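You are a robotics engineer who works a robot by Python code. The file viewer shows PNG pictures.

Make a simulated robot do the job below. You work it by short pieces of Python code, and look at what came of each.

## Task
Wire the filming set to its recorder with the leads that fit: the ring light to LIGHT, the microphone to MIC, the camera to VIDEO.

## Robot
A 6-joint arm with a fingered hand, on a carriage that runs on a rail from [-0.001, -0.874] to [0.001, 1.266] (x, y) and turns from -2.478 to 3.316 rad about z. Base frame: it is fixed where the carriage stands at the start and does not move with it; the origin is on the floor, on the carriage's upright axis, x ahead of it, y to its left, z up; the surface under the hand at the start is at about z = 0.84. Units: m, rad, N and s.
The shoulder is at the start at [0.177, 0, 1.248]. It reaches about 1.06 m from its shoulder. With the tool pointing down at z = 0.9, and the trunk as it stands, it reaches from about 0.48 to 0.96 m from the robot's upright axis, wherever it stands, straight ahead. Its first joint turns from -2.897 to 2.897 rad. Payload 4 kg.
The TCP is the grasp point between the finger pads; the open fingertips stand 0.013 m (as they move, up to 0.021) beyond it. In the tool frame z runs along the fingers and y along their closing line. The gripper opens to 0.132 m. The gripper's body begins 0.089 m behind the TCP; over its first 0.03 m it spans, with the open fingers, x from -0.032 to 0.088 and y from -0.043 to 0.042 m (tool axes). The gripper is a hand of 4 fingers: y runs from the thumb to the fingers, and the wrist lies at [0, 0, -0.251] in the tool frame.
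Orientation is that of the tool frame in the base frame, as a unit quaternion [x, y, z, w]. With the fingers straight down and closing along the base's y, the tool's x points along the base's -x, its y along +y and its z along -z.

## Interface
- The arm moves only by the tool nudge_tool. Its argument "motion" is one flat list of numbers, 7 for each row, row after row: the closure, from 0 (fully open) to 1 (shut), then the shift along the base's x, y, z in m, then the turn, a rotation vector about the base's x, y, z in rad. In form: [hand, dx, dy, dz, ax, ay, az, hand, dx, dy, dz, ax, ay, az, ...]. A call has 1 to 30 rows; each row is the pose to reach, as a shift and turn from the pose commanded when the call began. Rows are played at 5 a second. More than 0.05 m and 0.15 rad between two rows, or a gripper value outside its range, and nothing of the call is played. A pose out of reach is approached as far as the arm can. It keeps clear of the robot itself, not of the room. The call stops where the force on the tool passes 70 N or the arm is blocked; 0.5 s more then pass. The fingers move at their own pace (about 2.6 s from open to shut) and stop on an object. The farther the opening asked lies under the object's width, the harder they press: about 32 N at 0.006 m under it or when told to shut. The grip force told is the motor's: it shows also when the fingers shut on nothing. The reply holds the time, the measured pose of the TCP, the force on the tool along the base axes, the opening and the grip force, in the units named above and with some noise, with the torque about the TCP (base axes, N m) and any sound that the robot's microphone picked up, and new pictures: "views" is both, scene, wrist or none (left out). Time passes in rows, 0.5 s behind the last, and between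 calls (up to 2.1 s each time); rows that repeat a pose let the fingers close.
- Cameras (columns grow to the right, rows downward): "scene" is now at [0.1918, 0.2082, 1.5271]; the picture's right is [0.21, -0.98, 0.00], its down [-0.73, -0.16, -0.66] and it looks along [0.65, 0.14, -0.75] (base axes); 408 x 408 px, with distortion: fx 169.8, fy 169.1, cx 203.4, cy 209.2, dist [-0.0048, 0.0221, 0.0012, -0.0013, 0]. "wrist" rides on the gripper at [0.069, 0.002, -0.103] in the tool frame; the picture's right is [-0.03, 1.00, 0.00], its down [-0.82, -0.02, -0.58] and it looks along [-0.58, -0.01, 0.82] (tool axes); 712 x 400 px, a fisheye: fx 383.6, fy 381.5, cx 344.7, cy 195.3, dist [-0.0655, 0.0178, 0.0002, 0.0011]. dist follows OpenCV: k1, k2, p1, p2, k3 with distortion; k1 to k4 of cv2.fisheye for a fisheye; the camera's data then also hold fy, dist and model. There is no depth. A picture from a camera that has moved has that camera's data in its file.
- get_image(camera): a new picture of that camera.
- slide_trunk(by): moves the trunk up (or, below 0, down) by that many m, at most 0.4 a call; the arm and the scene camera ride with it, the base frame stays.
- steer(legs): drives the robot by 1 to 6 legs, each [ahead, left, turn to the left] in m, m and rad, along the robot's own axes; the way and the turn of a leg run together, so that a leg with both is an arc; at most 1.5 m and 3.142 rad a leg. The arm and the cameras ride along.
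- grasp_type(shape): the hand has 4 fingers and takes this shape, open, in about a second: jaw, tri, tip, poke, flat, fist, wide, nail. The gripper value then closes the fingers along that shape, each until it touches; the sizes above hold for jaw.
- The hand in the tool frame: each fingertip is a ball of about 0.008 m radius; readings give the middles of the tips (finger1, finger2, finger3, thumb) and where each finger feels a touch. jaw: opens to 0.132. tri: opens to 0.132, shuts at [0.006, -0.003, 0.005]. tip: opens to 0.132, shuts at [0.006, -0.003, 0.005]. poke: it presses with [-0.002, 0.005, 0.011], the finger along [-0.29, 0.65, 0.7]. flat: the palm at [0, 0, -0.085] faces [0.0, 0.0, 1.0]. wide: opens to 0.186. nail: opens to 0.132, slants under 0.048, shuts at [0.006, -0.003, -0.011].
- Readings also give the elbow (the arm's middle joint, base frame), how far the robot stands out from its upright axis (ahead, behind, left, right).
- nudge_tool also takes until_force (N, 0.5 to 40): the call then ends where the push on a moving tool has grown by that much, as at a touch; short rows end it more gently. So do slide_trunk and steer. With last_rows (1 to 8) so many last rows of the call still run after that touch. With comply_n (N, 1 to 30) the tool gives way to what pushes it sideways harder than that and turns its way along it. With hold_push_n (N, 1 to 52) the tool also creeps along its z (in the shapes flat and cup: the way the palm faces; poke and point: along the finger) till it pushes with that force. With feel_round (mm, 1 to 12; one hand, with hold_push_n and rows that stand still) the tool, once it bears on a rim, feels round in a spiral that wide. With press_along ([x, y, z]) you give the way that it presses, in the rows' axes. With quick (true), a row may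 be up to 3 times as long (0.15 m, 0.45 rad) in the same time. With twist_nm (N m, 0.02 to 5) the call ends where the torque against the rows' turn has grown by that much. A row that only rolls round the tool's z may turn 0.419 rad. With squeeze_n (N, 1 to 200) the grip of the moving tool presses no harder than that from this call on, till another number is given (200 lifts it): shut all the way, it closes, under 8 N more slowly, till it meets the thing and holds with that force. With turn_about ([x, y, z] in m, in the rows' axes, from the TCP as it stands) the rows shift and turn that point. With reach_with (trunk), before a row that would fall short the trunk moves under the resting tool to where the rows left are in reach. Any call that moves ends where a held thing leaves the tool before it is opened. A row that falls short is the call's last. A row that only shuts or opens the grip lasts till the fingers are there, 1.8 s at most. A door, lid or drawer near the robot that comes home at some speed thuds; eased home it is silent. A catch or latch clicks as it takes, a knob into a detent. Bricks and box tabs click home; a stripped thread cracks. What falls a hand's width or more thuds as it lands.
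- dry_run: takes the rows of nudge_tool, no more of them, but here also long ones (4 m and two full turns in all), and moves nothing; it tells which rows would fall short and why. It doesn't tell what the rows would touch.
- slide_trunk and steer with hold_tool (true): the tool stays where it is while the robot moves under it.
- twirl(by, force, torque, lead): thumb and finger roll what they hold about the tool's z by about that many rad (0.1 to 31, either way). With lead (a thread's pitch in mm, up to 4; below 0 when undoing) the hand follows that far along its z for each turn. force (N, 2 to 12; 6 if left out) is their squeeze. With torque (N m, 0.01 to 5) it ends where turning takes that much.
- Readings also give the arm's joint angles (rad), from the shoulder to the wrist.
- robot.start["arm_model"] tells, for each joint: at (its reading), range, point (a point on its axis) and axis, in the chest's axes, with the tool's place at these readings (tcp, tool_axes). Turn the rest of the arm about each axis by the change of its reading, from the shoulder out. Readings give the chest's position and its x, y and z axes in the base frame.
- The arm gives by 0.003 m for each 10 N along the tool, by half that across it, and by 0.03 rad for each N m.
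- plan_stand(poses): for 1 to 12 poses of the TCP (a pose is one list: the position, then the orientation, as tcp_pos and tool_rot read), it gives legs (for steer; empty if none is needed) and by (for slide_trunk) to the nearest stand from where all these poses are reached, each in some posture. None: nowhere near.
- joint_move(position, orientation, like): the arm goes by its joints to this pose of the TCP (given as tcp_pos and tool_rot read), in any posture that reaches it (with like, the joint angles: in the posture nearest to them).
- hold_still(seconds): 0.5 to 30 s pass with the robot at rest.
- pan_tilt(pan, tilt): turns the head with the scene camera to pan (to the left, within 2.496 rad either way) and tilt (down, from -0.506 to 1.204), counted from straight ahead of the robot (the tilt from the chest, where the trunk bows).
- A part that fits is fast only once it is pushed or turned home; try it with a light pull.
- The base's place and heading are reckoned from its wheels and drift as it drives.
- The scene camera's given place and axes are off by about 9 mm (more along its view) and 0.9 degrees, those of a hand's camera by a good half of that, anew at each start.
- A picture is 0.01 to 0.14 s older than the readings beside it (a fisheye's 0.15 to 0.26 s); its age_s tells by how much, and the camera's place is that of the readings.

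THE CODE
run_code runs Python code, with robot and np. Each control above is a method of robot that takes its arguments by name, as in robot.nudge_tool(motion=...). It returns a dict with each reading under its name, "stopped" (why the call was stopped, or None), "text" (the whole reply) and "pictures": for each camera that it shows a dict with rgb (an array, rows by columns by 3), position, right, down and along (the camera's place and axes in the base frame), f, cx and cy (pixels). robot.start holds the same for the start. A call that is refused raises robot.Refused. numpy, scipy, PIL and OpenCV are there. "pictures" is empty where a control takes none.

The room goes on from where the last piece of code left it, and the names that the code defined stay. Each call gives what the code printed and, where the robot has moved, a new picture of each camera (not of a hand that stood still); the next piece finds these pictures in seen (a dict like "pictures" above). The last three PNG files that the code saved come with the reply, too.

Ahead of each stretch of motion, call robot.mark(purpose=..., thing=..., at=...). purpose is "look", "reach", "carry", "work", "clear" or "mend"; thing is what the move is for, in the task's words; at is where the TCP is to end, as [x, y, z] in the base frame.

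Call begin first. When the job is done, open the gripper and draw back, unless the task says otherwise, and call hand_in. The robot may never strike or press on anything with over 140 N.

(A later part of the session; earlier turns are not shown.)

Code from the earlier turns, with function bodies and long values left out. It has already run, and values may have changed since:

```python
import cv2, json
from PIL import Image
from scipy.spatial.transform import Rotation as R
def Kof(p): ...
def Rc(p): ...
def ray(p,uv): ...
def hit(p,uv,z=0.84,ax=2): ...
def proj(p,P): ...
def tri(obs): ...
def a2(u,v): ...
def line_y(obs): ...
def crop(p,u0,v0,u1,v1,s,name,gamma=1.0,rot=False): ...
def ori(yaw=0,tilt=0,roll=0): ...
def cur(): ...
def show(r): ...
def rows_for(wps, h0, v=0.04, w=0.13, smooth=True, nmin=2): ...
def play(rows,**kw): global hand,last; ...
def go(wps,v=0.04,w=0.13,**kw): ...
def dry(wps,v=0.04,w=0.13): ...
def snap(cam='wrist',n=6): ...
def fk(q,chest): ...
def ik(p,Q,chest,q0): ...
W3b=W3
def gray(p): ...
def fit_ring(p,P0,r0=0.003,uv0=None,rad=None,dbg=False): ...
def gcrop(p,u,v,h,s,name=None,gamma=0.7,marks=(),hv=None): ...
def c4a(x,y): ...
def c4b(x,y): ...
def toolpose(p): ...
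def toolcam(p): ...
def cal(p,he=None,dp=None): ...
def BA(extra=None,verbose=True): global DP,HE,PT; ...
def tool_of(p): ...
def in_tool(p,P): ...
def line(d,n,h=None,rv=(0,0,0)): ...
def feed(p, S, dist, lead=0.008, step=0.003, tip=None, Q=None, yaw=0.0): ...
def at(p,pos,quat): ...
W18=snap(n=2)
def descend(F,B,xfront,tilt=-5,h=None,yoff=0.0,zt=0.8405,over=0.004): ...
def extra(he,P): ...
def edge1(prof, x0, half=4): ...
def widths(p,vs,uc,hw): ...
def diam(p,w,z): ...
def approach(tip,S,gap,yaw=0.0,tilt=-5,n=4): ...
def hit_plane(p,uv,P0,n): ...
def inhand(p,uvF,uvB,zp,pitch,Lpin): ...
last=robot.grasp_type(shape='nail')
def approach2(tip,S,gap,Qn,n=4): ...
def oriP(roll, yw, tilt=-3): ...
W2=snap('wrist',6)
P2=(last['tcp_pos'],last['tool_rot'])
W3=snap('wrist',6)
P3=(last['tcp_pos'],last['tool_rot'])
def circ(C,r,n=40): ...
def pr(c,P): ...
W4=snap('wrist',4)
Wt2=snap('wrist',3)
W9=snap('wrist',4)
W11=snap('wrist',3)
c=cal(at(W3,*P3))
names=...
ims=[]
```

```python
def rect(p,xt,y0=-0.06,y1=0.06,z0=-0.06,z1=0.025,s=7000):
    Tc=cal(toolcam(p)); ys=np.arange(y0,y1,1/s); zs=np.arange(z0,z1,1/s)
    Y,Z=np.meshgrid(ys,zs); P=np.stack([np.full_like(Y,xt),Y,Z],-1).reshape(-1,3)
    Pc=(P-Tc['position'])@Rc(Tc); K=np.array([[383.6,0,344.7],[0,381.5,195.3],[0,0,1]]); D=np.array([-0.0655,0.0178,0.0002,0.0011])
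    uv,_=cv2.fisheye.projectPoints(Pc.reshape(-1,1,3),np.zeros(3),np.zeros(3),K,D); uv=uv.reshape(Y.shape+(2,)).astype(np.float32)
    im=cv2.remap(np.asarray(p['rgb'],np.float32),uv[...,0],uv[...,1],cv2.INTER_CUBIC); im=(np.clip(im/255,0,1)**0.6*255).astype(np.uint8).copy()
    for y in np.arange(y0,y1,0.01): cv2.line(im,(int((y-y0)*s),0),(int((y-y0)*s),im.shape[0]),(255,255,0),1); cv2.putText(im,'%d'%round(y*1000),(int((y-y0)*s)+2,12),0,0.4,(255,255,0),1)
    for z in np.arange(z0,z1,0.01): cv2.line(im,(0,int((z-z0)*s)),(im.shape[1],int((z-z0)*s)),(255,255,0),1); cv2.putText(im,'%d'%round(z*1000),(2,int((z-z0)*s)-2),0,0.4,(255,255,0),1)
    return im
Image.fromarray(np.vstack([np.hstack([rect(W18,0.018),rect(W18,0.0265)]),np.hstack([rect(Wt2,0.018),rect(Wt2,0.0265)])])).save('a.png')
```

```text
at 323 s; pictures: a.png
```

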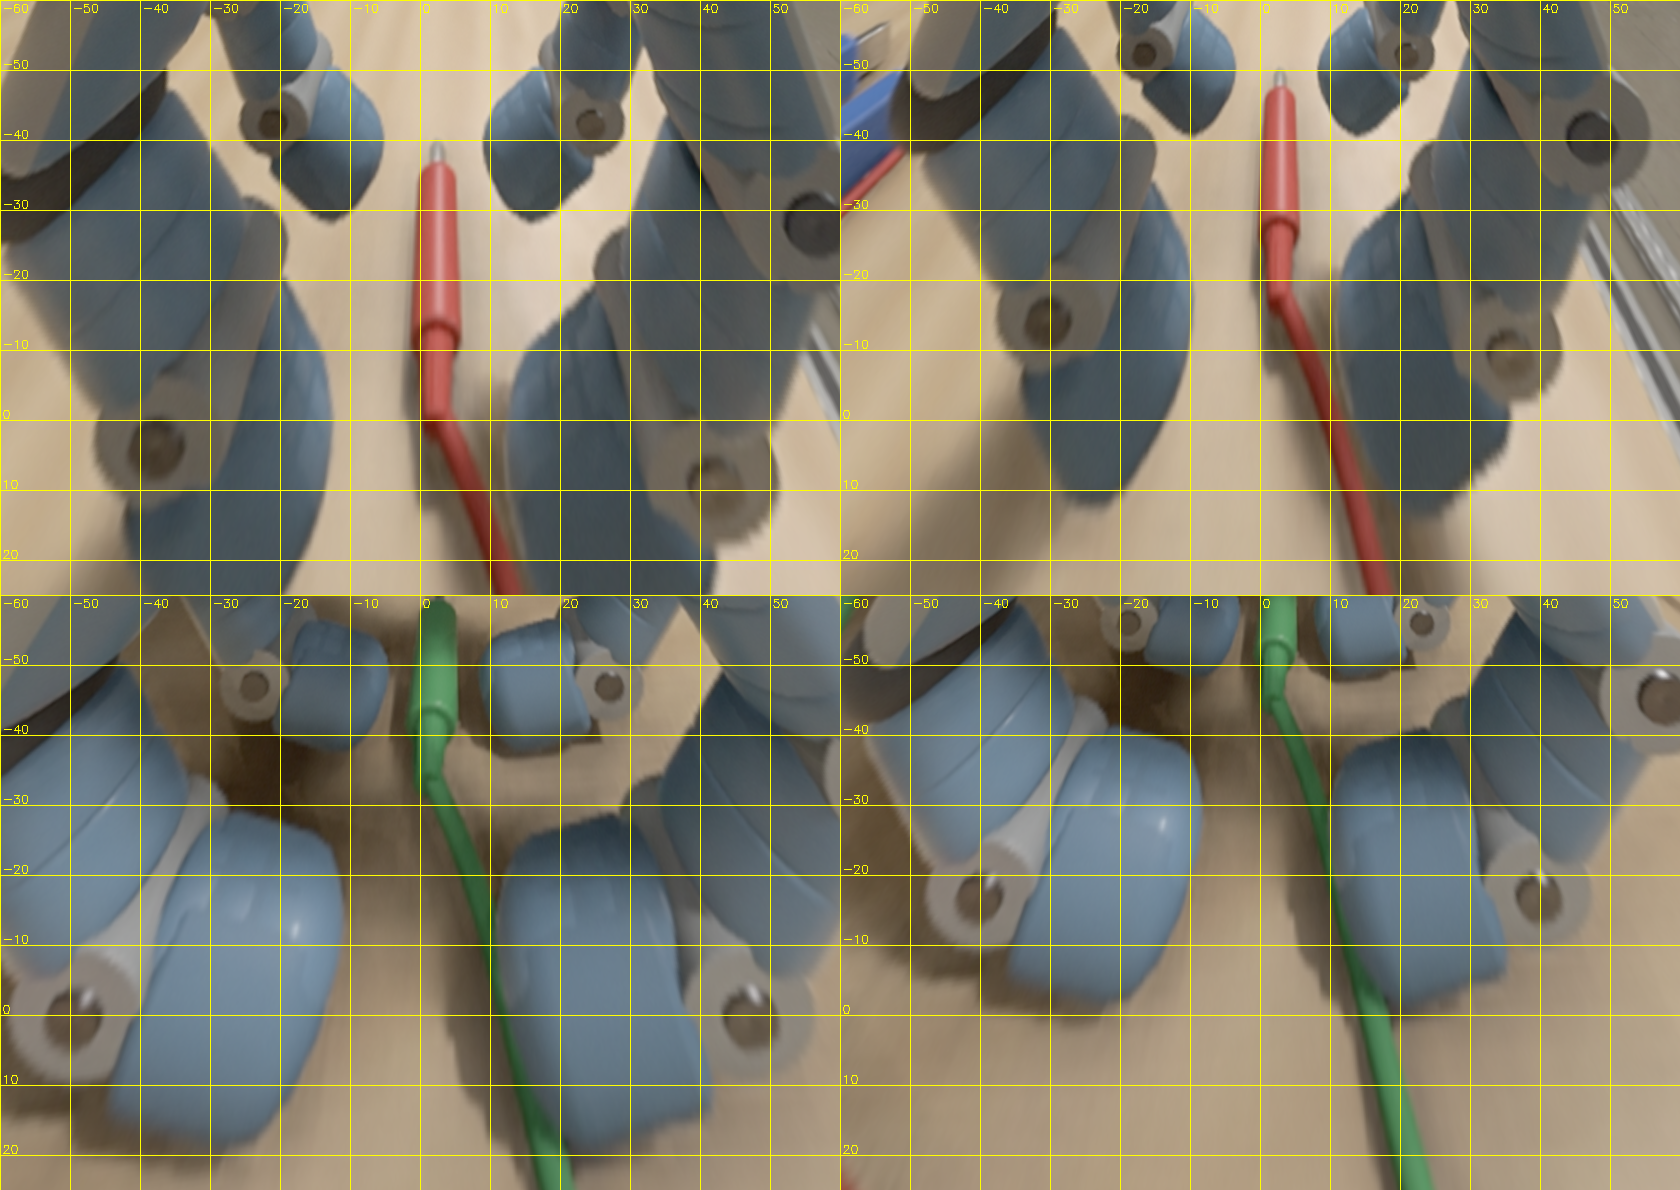

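```python
p,Q=cur(); up=-Q.apply([0,0,1])
wps=[(p+[-0.003,0,0]+up*0.02,Q,0.8),([0.715,0.625,0.935],ori(-12,-2,6),0.7)]
rows=rows_for(wps,0.8,0.02,0.08); rows[:,1]+=0.002
rows=np.vstack([[[0.8,0.002,0,0,0,0,0]]*2,rows])
robot.mark(purpose='clear',thing='microphone lead',at=[0.715,0.625,0.935])
play(rows)
Wc=snap('wrist',3); Pc=(last['tcp_pos'],last['tool_rot'])
robot.mark(purpose='reach',thing='plug of the camera lead (blue)',at=[0.714,0.395,0.888])
last=robot.grasp_type(shape='jaw'); hand=0.0; show(last)
wps=[([0.705,0.46,0.93],ori(-30,-1),0.65),([0.7141,0.3951,0.888],ori(-38,-1),0.835)]
dry(wps,v=0.019)
go(wps,v=0.019)
WA=snap('wrist',6); PA=(last['tcp_pos'],last['tool_rot'])
crop(WA,0,0,712,400,2,'w1.png',gamma=0.7); crop(Wc,0,0,712,400,2,'w2.png',gamma=0.6)
```

```text
{'time_s': 325.5, 'stopped': None, 'tcp_pos': [0.7142, 0.6257, 0.9319], 'tool_rot': [0.102, 0.993, 0.053, -0.012], 'force': [0.3, 0.1, -1.0], 'ft_torque': [0.0, -0.01, -0.02], 'opening': 0.038, 'grasp_force': 0.1, 'joint angles': [-0.016, 0.742, 0.0, 1.953, 0.244, 0.469, -1.564]}
   fingertips: [[0.0181, 0.0279, -0.0095], [-0.0171, 0.0278, -0.0114], [-0.018, -0.0283, -0.0117], [0.0181, -0.0286, -0.011]]
   joints allow a turn about the tool's z of: [4.538, -1.396]
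{'time_s': 326.4, 'stopped': None, 'tcp_pos': [0.7141, 0.6258, 0.9318], 'tool_rot': [0.102, 0.993, 0.053, -0.012], 'force': [0.6, -0.6, 0.0], 'ft_torque': [0.01, 0.0, -0.01], 'opening': 0.1307, 'grasp_force': 0.0, 'joint angles': [-0.016, 0.742, 0.0, 1.953, 0.244, 0.469, -1.566]}
   fingertips: [[0.0183, 0.0739, 0.006], [-0.0183, 0.073, 0.0044], [-0.0178, -0.0742, 0.0057], [0.0174, -0.0734, 0.0061]]
15 every row is in reach
fingertips at the last pose, as now bent (base frame): [[0.746, 0.464, 0.885], [0.774, 0.441, 0.885], [0.683, 0.325, 0.884], [0.655, 0.348, 0.884]]
{'time_s': 329.9, 'stopped': None, 'tcp_pos': [0.714, 0.3937, 0.8898], 'tool_rot': [0.326, 0.945, 0.002, -0.009], 'force': [-0.3, -0.2, -1.2], 'ft_torque': [-0.01, -0.02, 0.0], 'opening': 0.0209, 'grasp_force': 0.1, 'joint angles': [0.37, 0.867, 0.0, 1.822, 0.003, 0.468, -1.274]}
   fingertips: [[0.0182, 0.0141, 0.0036], [-0.0183, 0.0154, 0.0039], [-0.0181, -0.0158, 0.0039], [0.0178, -0.0166, 0.004]]
   joints allow a turn about the tool's z of: [4.189, -1.745]
at 330 s; pictures: scene, wrist, w1.png, w2.png
```

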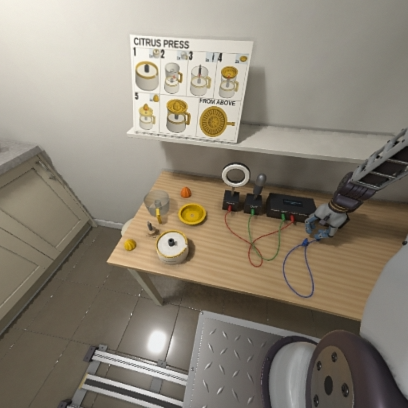

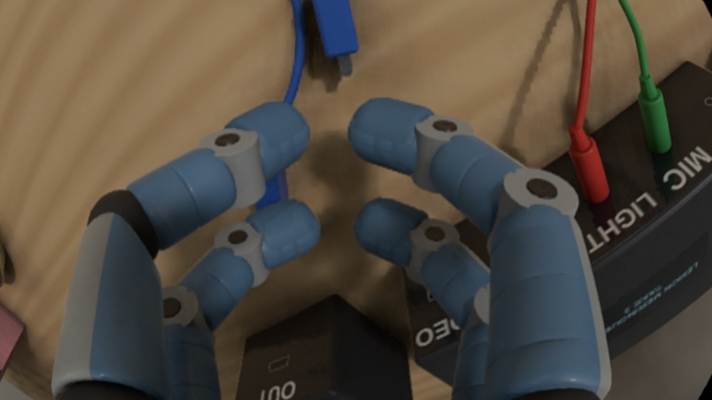

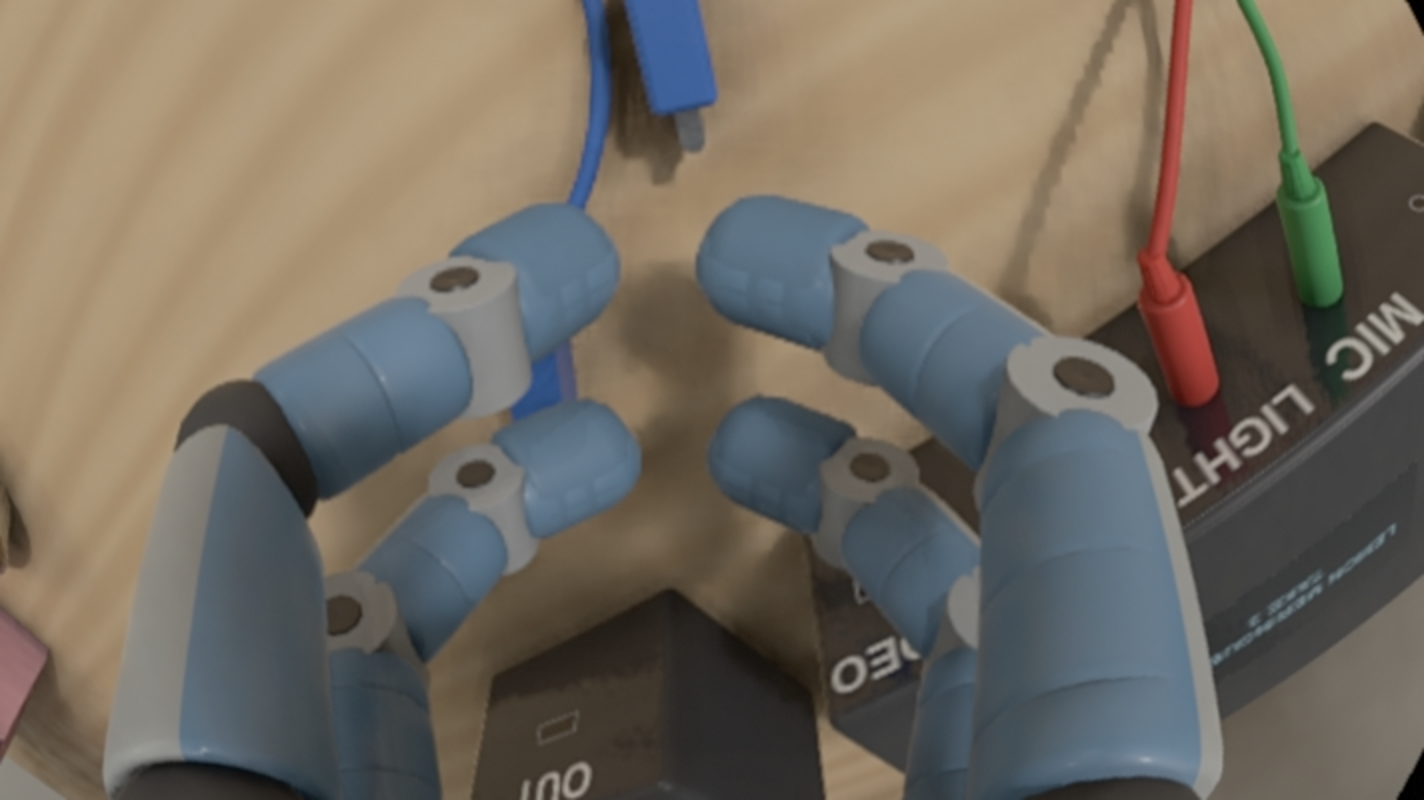

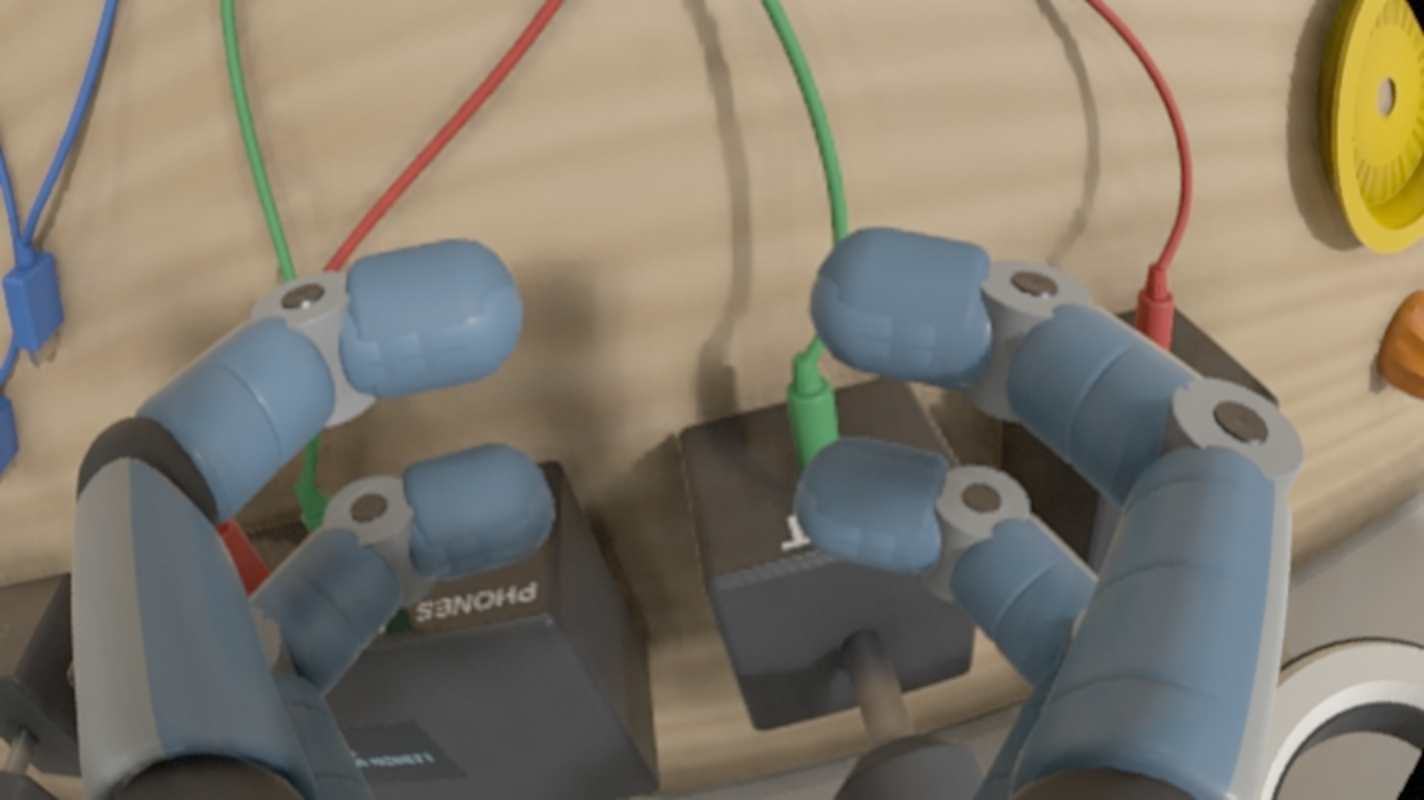

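```python
r=robot.get_image(camera='wrist'); print(r['text'][:600])
c=cal(at(WA,*PA))
def boxpts(C,hdg,roll=0,L=0.027,W=0.020,H=0.011):
    Rr=R.from_euler('z',hdg,degrees=True)*R.from_euler('x',roll,degrees=True)
    V=np.array([[sx*L/2,sy*W/2,sz*H/2] for sx in(-1,1) for sy in(-1,1) for sz in(-1,1)])
    return np.array(C)+Rr.apply(V)
E=[(0,1),(1,3),(3,2),(2,0),(4,5),(5,7),(7,6),(6,4),(0,4),(1,5),(2,6),(3,7)]
def boxmarks(c,*a,**k):
    V=boxpts(*a,**k); U=np.array([proj(c,v) for v in V]); return [U[list(e)] for e in E]
m=boxmarks(c,[0.7131,0.354,0.85],-38,90)+boxmarks(c,[0.675,0.4219,0.85],-25,90)
gcrop(WA,320,130,90,5,'a.png',gamma=0.6,hv=130,marks=m)
gcrop(WA,285,350,50,10,'b.png',gamma=0.5,hv=50)
print('cam OUT',hit(c,(279,363.5),0.877))
```

```text
taken
cam OUT [0.7909 0.2859 0.877 ]
at 330 s; pictures: a.png, b.png
```

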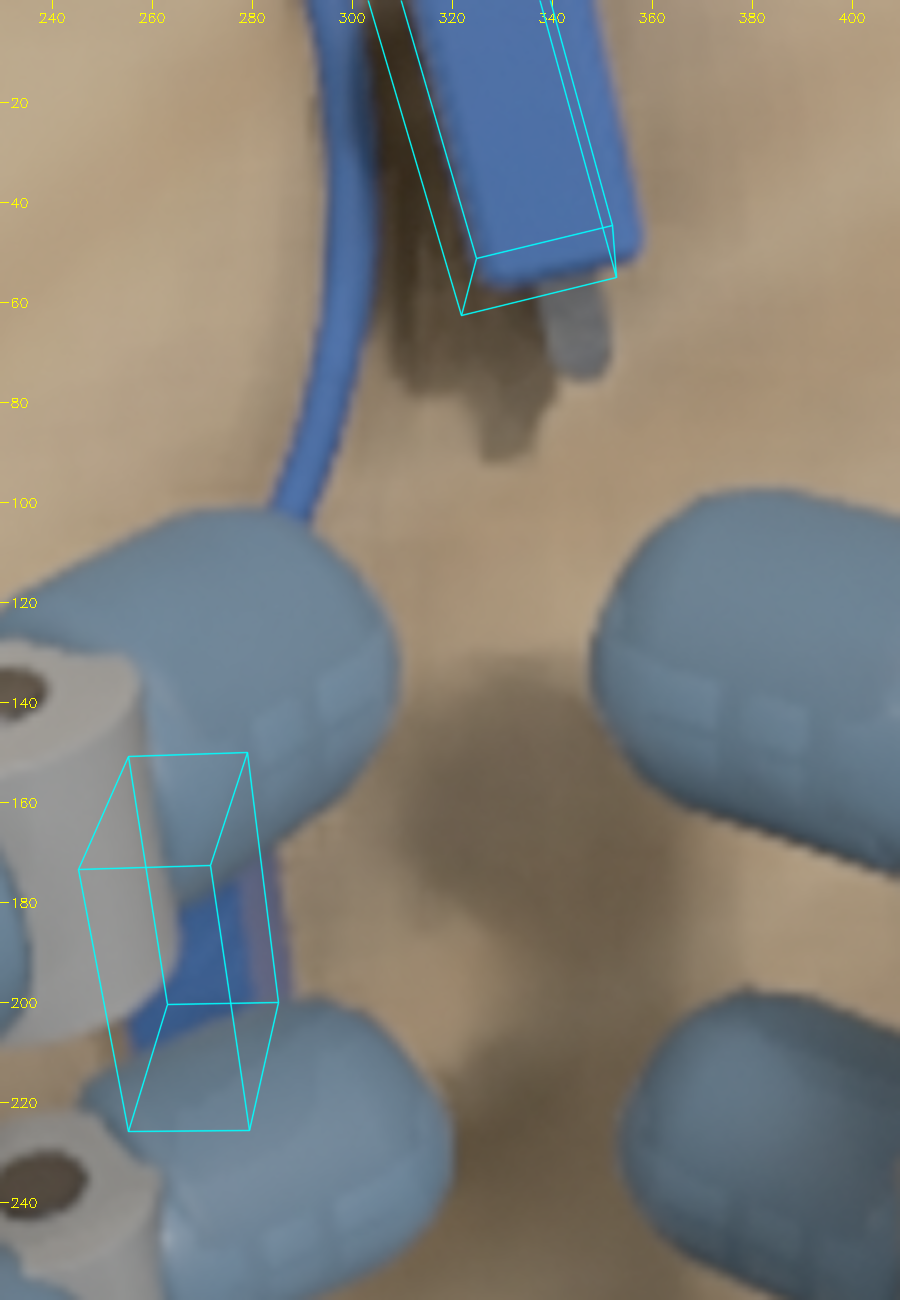

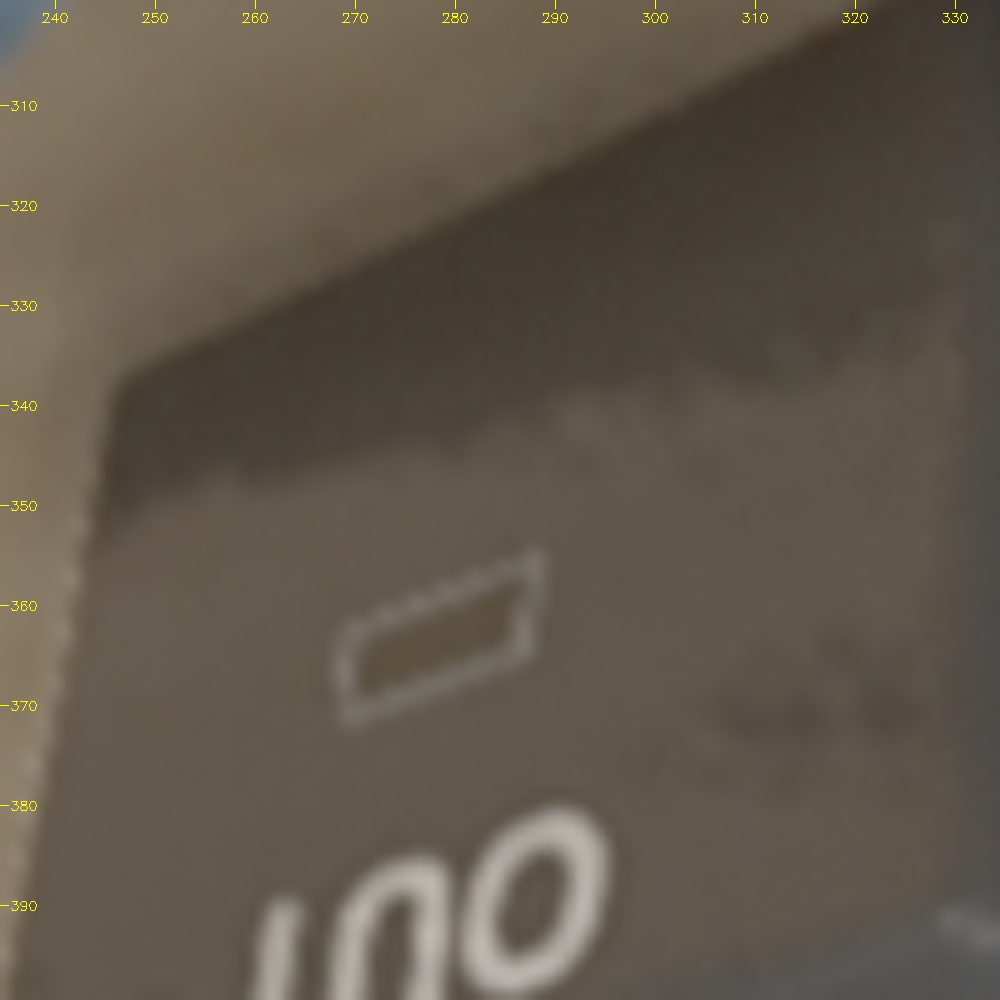

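```python
WA2=snap('wrist',16)
Kf=np.array([[383.6,0,344.7],[0,381.5,195.3],[0,0,1]]); Df=np.array([-0.0655,0.0178,0.0002,0.0011])
def warp(c,O,e1,e2,h1,h2,s=30000,gamma=0.6,stretch=True):
    a=np.arange(-h1,h1,1/s); b=np.arange(-h2,h2,1/s); A,B=np.meshgrid(a,b)
    P=np.array(O)+A[...,None]*np.array(e1)+B[...,None]*np.array(e2)
    Pc=(P.reshape(-1,3)-c['position'])@Rc(c)
    uv,_=cv2.fisheye.projectPoints(Pc.reshape(-1,1,3),np.zeros(3),np.zeros(3),Kf,Df); uv=uv.reshape(A.shape+(2,)).astype(np.float32)
    im=cv2.remap(np.asarray(c['rgb'],np.float32),uv[...,0],uv[...,1],cv2.INTER_CUBIC); im=np.clip(im/255,0,1)**gamma
    if stretch: lo,hi=np.percentile(im,[0.5,99.7]); im=np.clip((im-lo)/(hi-lo),0,1)
    return (im*255).astype(np.uint8).copy()
c=cal(at(WA2,*PA)); O=hit(c,(278.2,363.3),0.877)
i1=warp(c,O,[0,-1,0],[0,0,-1],0.012,0.008)
c3_=cal(at(W3,*P3)); i2=warp(c3_,hit(c3_,(56.5,210.3),0.877),[0,-1,0],[0,0,-1],0.012,0.008)
c4_=cal(W3b); print(proj(c4_,[0.79,0.391,0.877]))
i3=warp(c4_,[0.79,0.391,0.877],[0,-1,0],[0,0,-1],0.012,0.008)
c5_=cal(at(W2,*P2)); i4=warp(c5_,hit(c5_,(72.5,240.5),0.877),[0,-1,0],[0,0,-1],0.012,0.008)
Image.fromarray(np.vstack([np.hstack([i1,i2]),np.hstack([i3,i4])])).save('a.png')
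Image.fromarray(np.hstack([gcrop(WA2,342,62,22,14,gamma=0.5),gcrop(W2,165,105,22,14,gamma=0.5)])).save('b.png')
Image.fromarray(np.hstack([gcrop(W3,155,50,25,14,gamma=0.5),gcrop(W4,150,25,25,14,gamma=0.5)])).save('c.png')
```

```text
[228.6537 261.5626]
at 330 s; pictures: a.png, b.png, c.png
```

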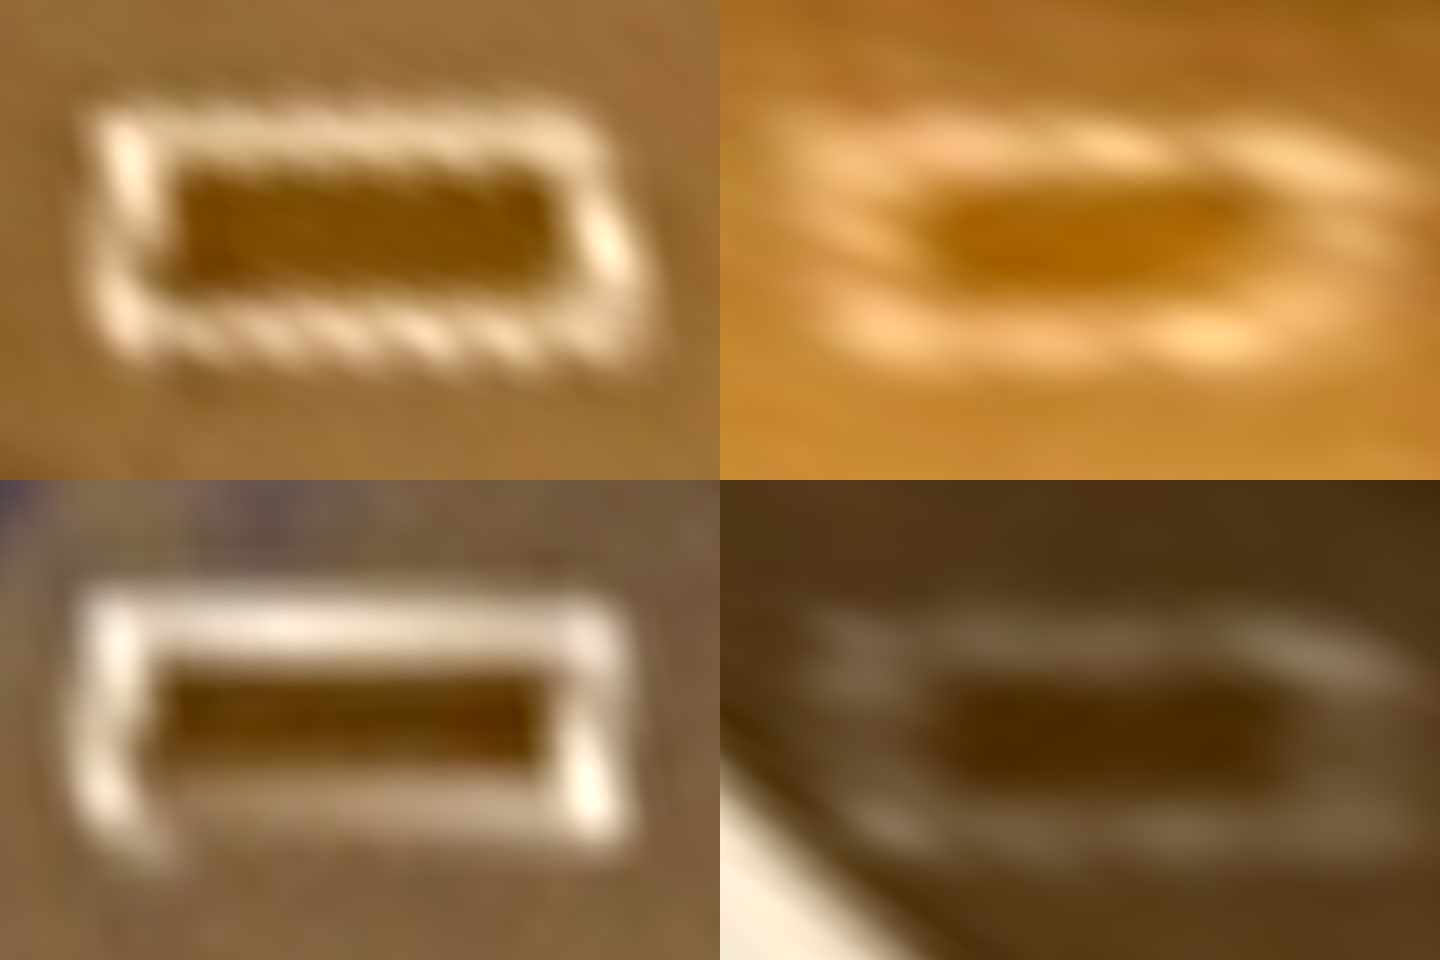

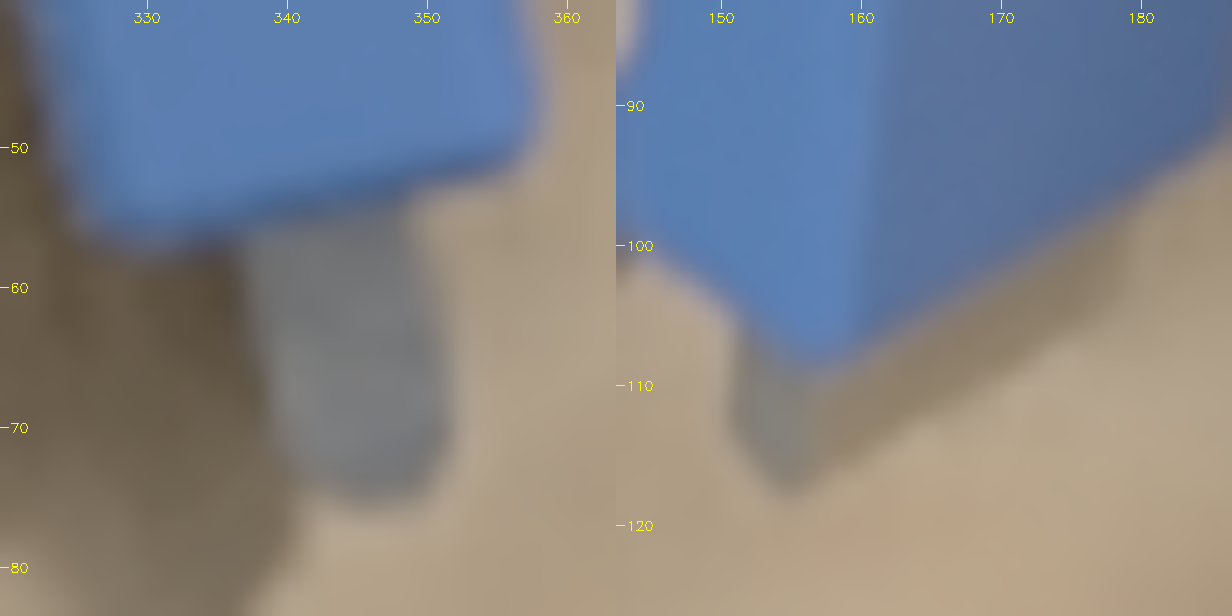

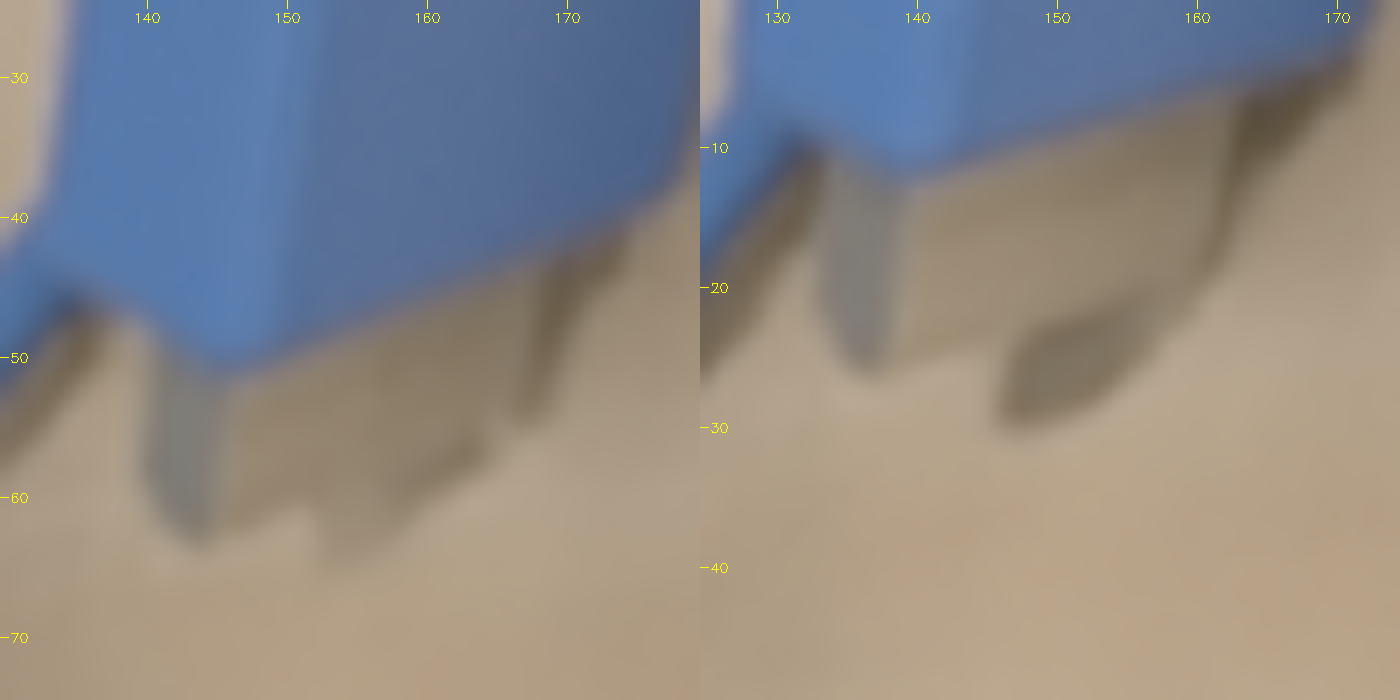

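```python
def frame(hdg):
    a=np.radians(hdg); return np.array([np.cos(a),np.sin(a),0]),np.array([-np.sin(a),np.cos(a),0])
u,l=frame(-38)
CA=np.array([0.7131,0.354,0.84])+0.0017*l-0.0015*u
PV=CA-0.0060*u-0.0055*l   # pivot edge at the pinch place
QA=ori(-38,-1); TIPM=np.array([-0.018,-0.0187,0.004])
def tcp_for(y,z,PV,l,QA,TIPM): return PV+l*y/1000+[0,0,z/1000]-QA.apply(TIPM)
G=tcp_for(21.5,25,PV,l,QA,TIPM); p,Q=cur(); print(G,G-p)
d=G-p; rv=(QA*Q.inv()).as_rotvec()
robot.mark(purpose='reach',thing='plug of the camera lead (blue)',at=[float(x) for x in G])
play([[0.788,d[0]*.7,d[1]*.7,d[2]*.2,*rv],[0.788,d[0],d[1],d[2]*.55,*rv],[0.788,d[0],d[1],d[2]*.87,*rv],[0.788,*d,*rv]])
WB=snap('wrist',4); PB=(last['tcp_pos'],last['tool_rot'])
c=cal(at(WB,*PB))
gcrop(WB,300,200,110,5,'a.png',gamma=0.6,hv=110,marks=boxmarks(c,CA+[0,0,0.01],-38,90))
```

```text
[0.7155 0.3983 0.8693] [ 0.0015  0.0046 -0.0205]
{'time_s': 331.0, 'stopped': None, 'tcp_pos': [0.7148, 0.3998, 0.8686], 'tool_rot': [0.327, 0.945, 0.003, -0.006], 'force': [-0.8, 0.2, 0.7], 'ft_torque': [0.0, -0.01, 0.0], 'opening': 0.0288, 'grasp_force': 0.0, 'joint angles': [0.361, 0.909, 0.0, 1.813, 0.014, 0.429, -1.276]}
   fingertips: [[0.0178, 0.0217, 0.0054], [-0.0177, 0.0223, 0.0048], [-0.0178, -0.0218, 0.0056], [0.0178, -0.0217, 0.0056]]
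   joints allow a turn about the tool's z of: [4.189, -1.745]
at 331 s; pictures: scene, wrist, a.png
```

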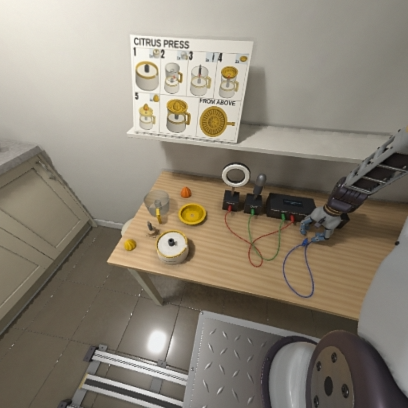

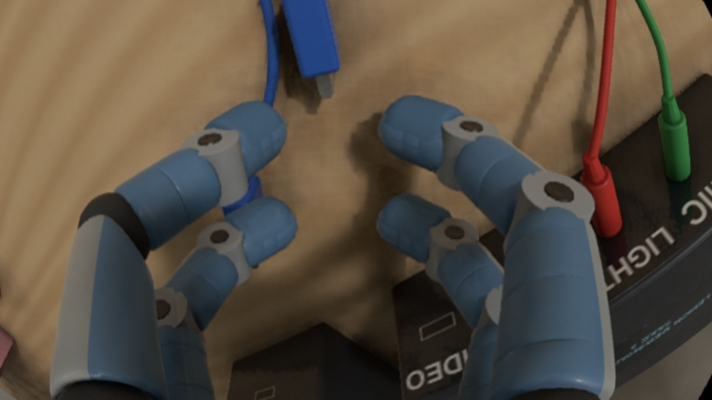

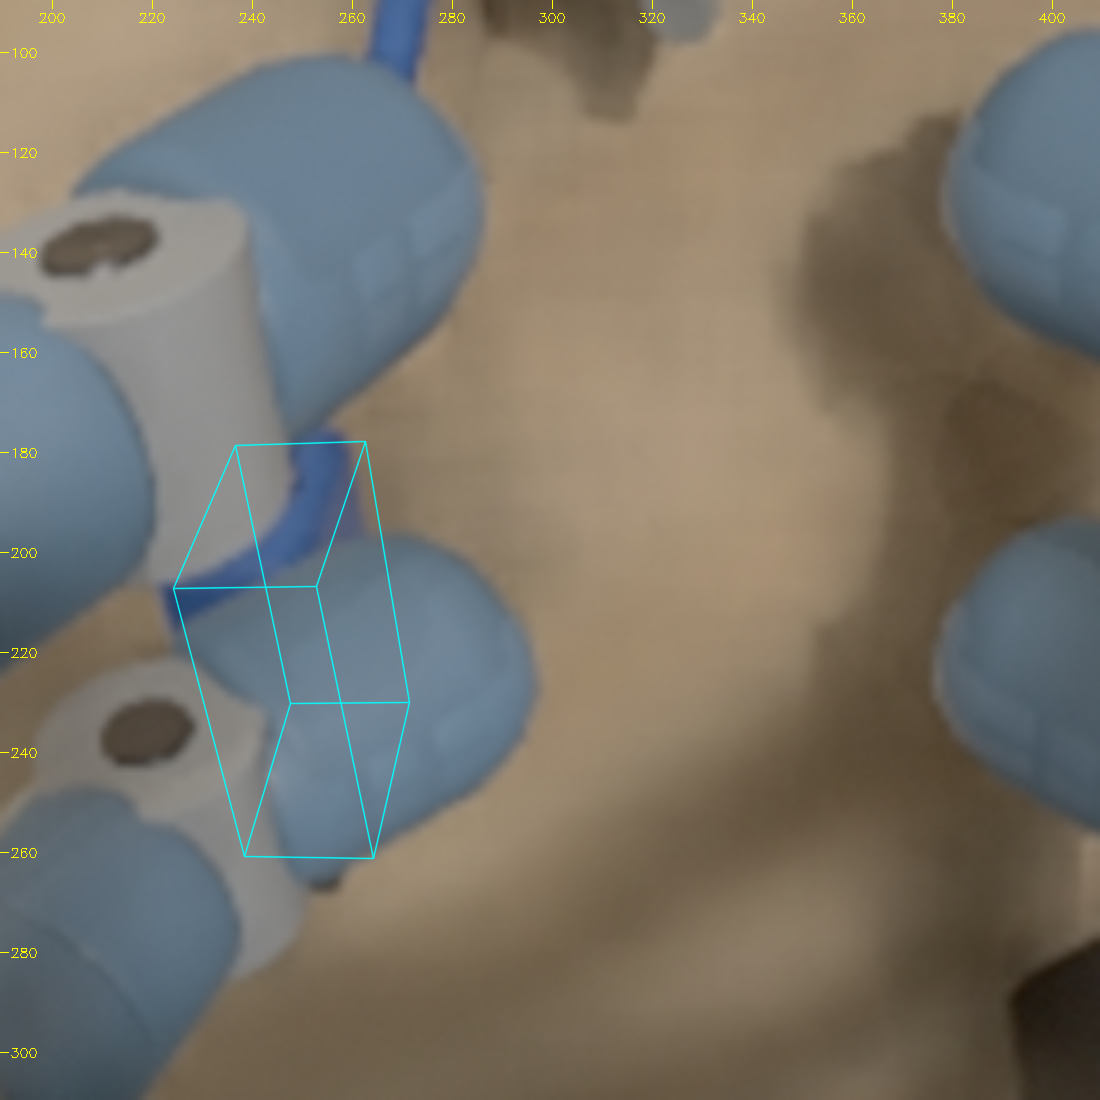

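```python
p,Q=cur()
path=[(18,26),(13,28.2),(8,29.5),(3,30),(-2,29.9),(-6.5,29.2),(-10.5,28),(-14,26.2),(-16.5,24.2),(-18.2,22.3),(-18.8,21.3)]
TIPM=np.array([-0.018,-0.0183,0.0045])
rows=[]
for y,z in path:
    d=tcp_for(y,z,PV,l,QA,TIPM)-p; rows.append([0.828,*d,0,0,0])
print(np.round(rows,4)[[0,-1]])
robot.mark(purpose='work',thing='tip the camera lead plug flat',at=[float(x) for x in p+np.array(rows[-1][1:4])])
play(rows,until_force=5)
WC=snap('wrist',4); PC=(last['tcp_pos'],last['tool_rot'])
c=cal(at(WC,*PC)); CAf=CA-0.0155*l+[0,0,0.0055]
gcrop(WC,335,200,110,5,'a.png',gamma=0.6,hv=110,marks=boxmarks(c,CAf,-38,0))
```

```text
[[ 0.828  -0.0017 -0.0045  0.0022  0.      0.      0.    ]
 [ 0.828  -0.0244 -0.0335 -0.0025  0.      0.      0.    ]]
{'time_s': 333.8, 'stopped': None, 'tcp_pos': [0.6913, 0.3652, 0.8684], 'tool_rot': [0.327, 0.945, 0.004, -0.005], 'force': [0.4, 0.1, -0.9], 'ft_torque': [0.01, 0.0, -0.02], 'opening': 0.0227, 'grasp_force': 0.0, 'joint angles': [0.436, 0.901, 0.0, 1.845, 0.014, 0.407, -1.351]}
   fingertips: [[0.018, 0.0198, 0.0045], [-0.018, 0.0188, 0.0052], [-0.0181, -0.0192, 0.0045], [0.0176, -0.0194, 0.0049]]
   joints allow a turn about the tool's z of: [4.363, -1.571]
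at 334 s; pictures: scene, wrist, a.png
```

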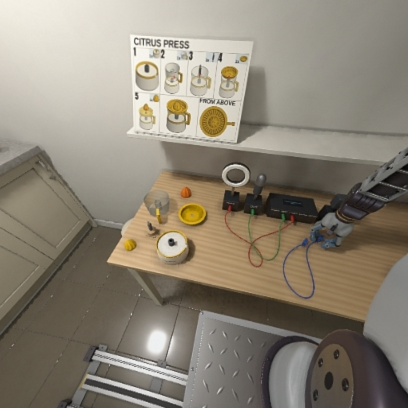

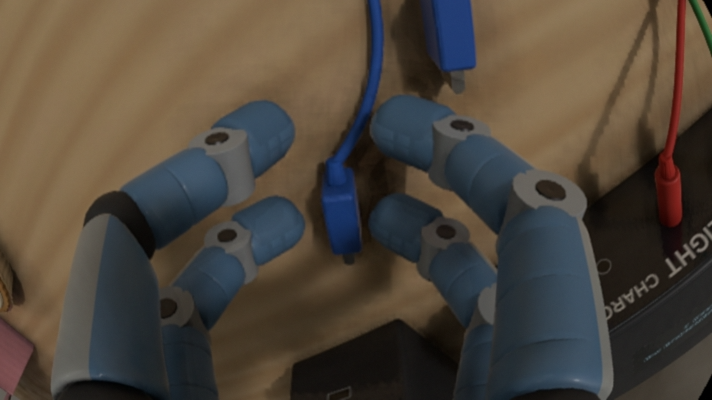

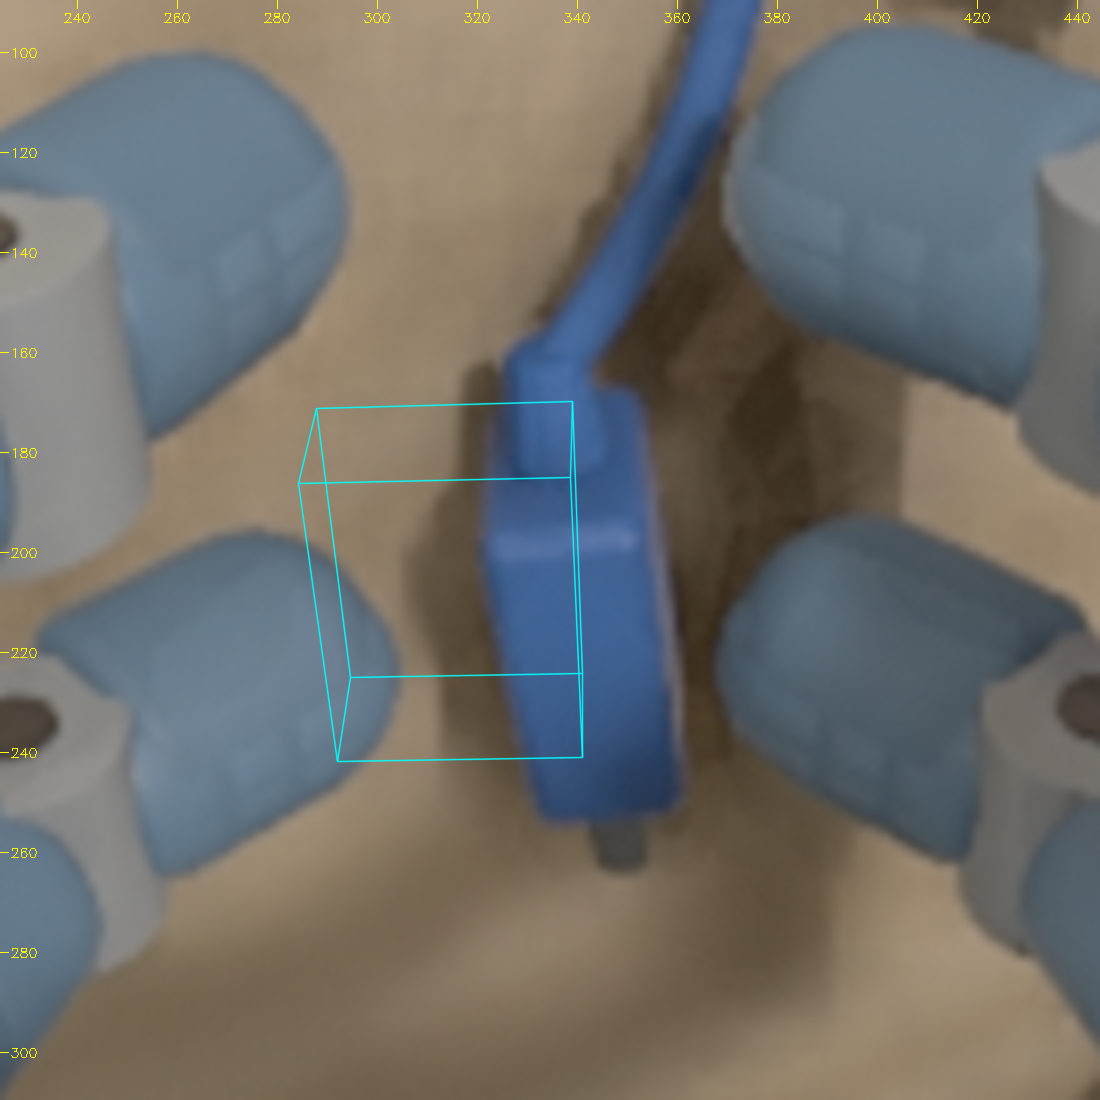

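```python
from scipy.optimize import least_squares
def fitbox(c,obs,x0,L=0.027,W=0.020,H=0.011,ontable=True):
    # obs: list of ((sx,sy,sz),uv); x=[cx,cy,hdg,roll]
    def V(x,s):
        Rr=R.from_euler('z',x[2],degrees=True)*R.from_euler('x',x[3],degrees=True); a=np.radians(x[3])
        cz=0.84+abs(np.sin(a))*W/2+abs(np.cos(a))*H/2 if ontable else x[4]
        return np.array([x[0],x[1],cz])+Rr.apply(np.array(s)*[L/2,W/2,H/2])
    f=lambda x: np.concatenate([proj(c,V(x,s))-uv for s,uv in obs])
    r=least_squares(f,x0,x_scale=[.001,.001,1,1,.001][:len(x0)]); print(r.x.round(4),np.abs(r.fun).max().round(1)); return r.x,V(r.x,(0,0,0))
# roll -90: box +y is down, box +z is toward the left (+l); flat after tipping = roll 0
obs=[((-1,-1,-1),(321,198.5)),((-1,-1,1),(353.5,197)),((1,-1,-1),(332.5,254.5)),((1,-1,1),(361.5,252.5)),((-1,1,1),(353,166.5))]
x,C=fitbox(c,obs,[0.71,0.35,-38,-90])
gcrop(WC,340,210,45,9,'a.png',gamma=0.6,hv=65,marks=boxmarks(c,C,x[2],x[3]))
p,Q=cur(); print(Q.inv().apply(C-p))
```

```text
[  0.7096   0.3535 -32.1379 -88.6328] 1.4
[-0.0219  0.002   0.018 ]
at 334 s; pictures: a.png
```

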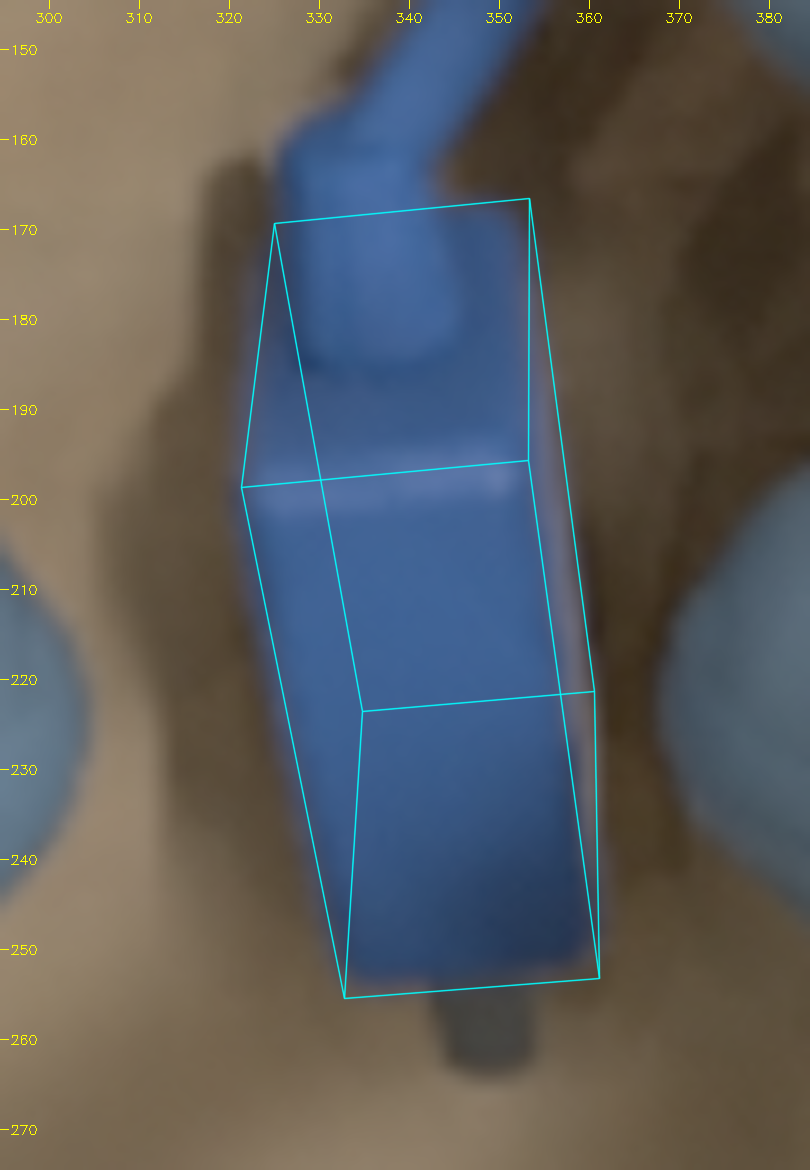

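```python
u,l=frame(x[2]); PV=np.array([x[0],x[1],0.84])-0.0062*u-0.0055*l
p,Q=cur(); TIPP=np.array([-0.018,0.0188,0.005]); t0=p+Q.apply(TIPP)-PV; print('tip now',t0@u,t0@l,t0[2])
path=[(22,19),(21,16.5),(17.5,17.3),(13.8,19),(9.8,20.3),(5.8,20.7),(2,20.6),(-1.5,20.2),(-3.5,19.3),(-4,18.2),(-4,17)]
rows=[[0.828,*(tcp_for(y,z,PV,l,Q,TIPP)-p),0,0,0] for y,z in path]; print(np.round(rows,4)[[0,-1]])
robot.mark(purpose='work',thing='tip the camera lead plug flat',at=[float(v) for v in p+np.array(rows[-2][1:4])])
play(rows,until_force=3)
WD=snap('wrist',4); PD=(last['tcp_pos'],last['tool_rot'])
c=cal(at(WD,*PD)); CAf=np.array([x[0],x[1],0.8455])-0.0155*l
gcrop(WD,350,200,110,5,'a.png',gamma=0.6,hv=110,marks=boxmarks(c,CAf,x[2],0))
```

```text
tip now 0.004279845462442559 0.022518611823863034 0.023263873319366524
[[ 0.828  -0.0039  0.0018 -0.0043  0.      0.      0.    ]
 [ 0.828  -0.0177 -0.0202 -0.0063  0.      0.      0.    ]]
{'time_s': 336.3, 'stopped': None, 'tcp_pos': [0.6741, 0.3457, 0.8606], 'tool_rot': [0.325, 0.946, 0.004, -0.005], 'force': [0.2, -0.9, -0.8], 'ft_torque': [0.0, 0.0, -0.04], 'opening': 0.0227, 'grasp_force': 0.2, 'joint angles': [0.483, 0.906, 0.0, 1.864, 0.014, 0.382, -1.396]}
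   fingertips: [[0.018, 0.0198, 0.0045], [-0.018, 0.0188, 0.0052], [-0.0181, -0.0192, 0.0045], [0.0176, -0.0194, 0.0049]]
   joints allow a turn about the tool's z of: [4.363, -1.571]
at 336 s; pictures: scene, wrist, a.png
```

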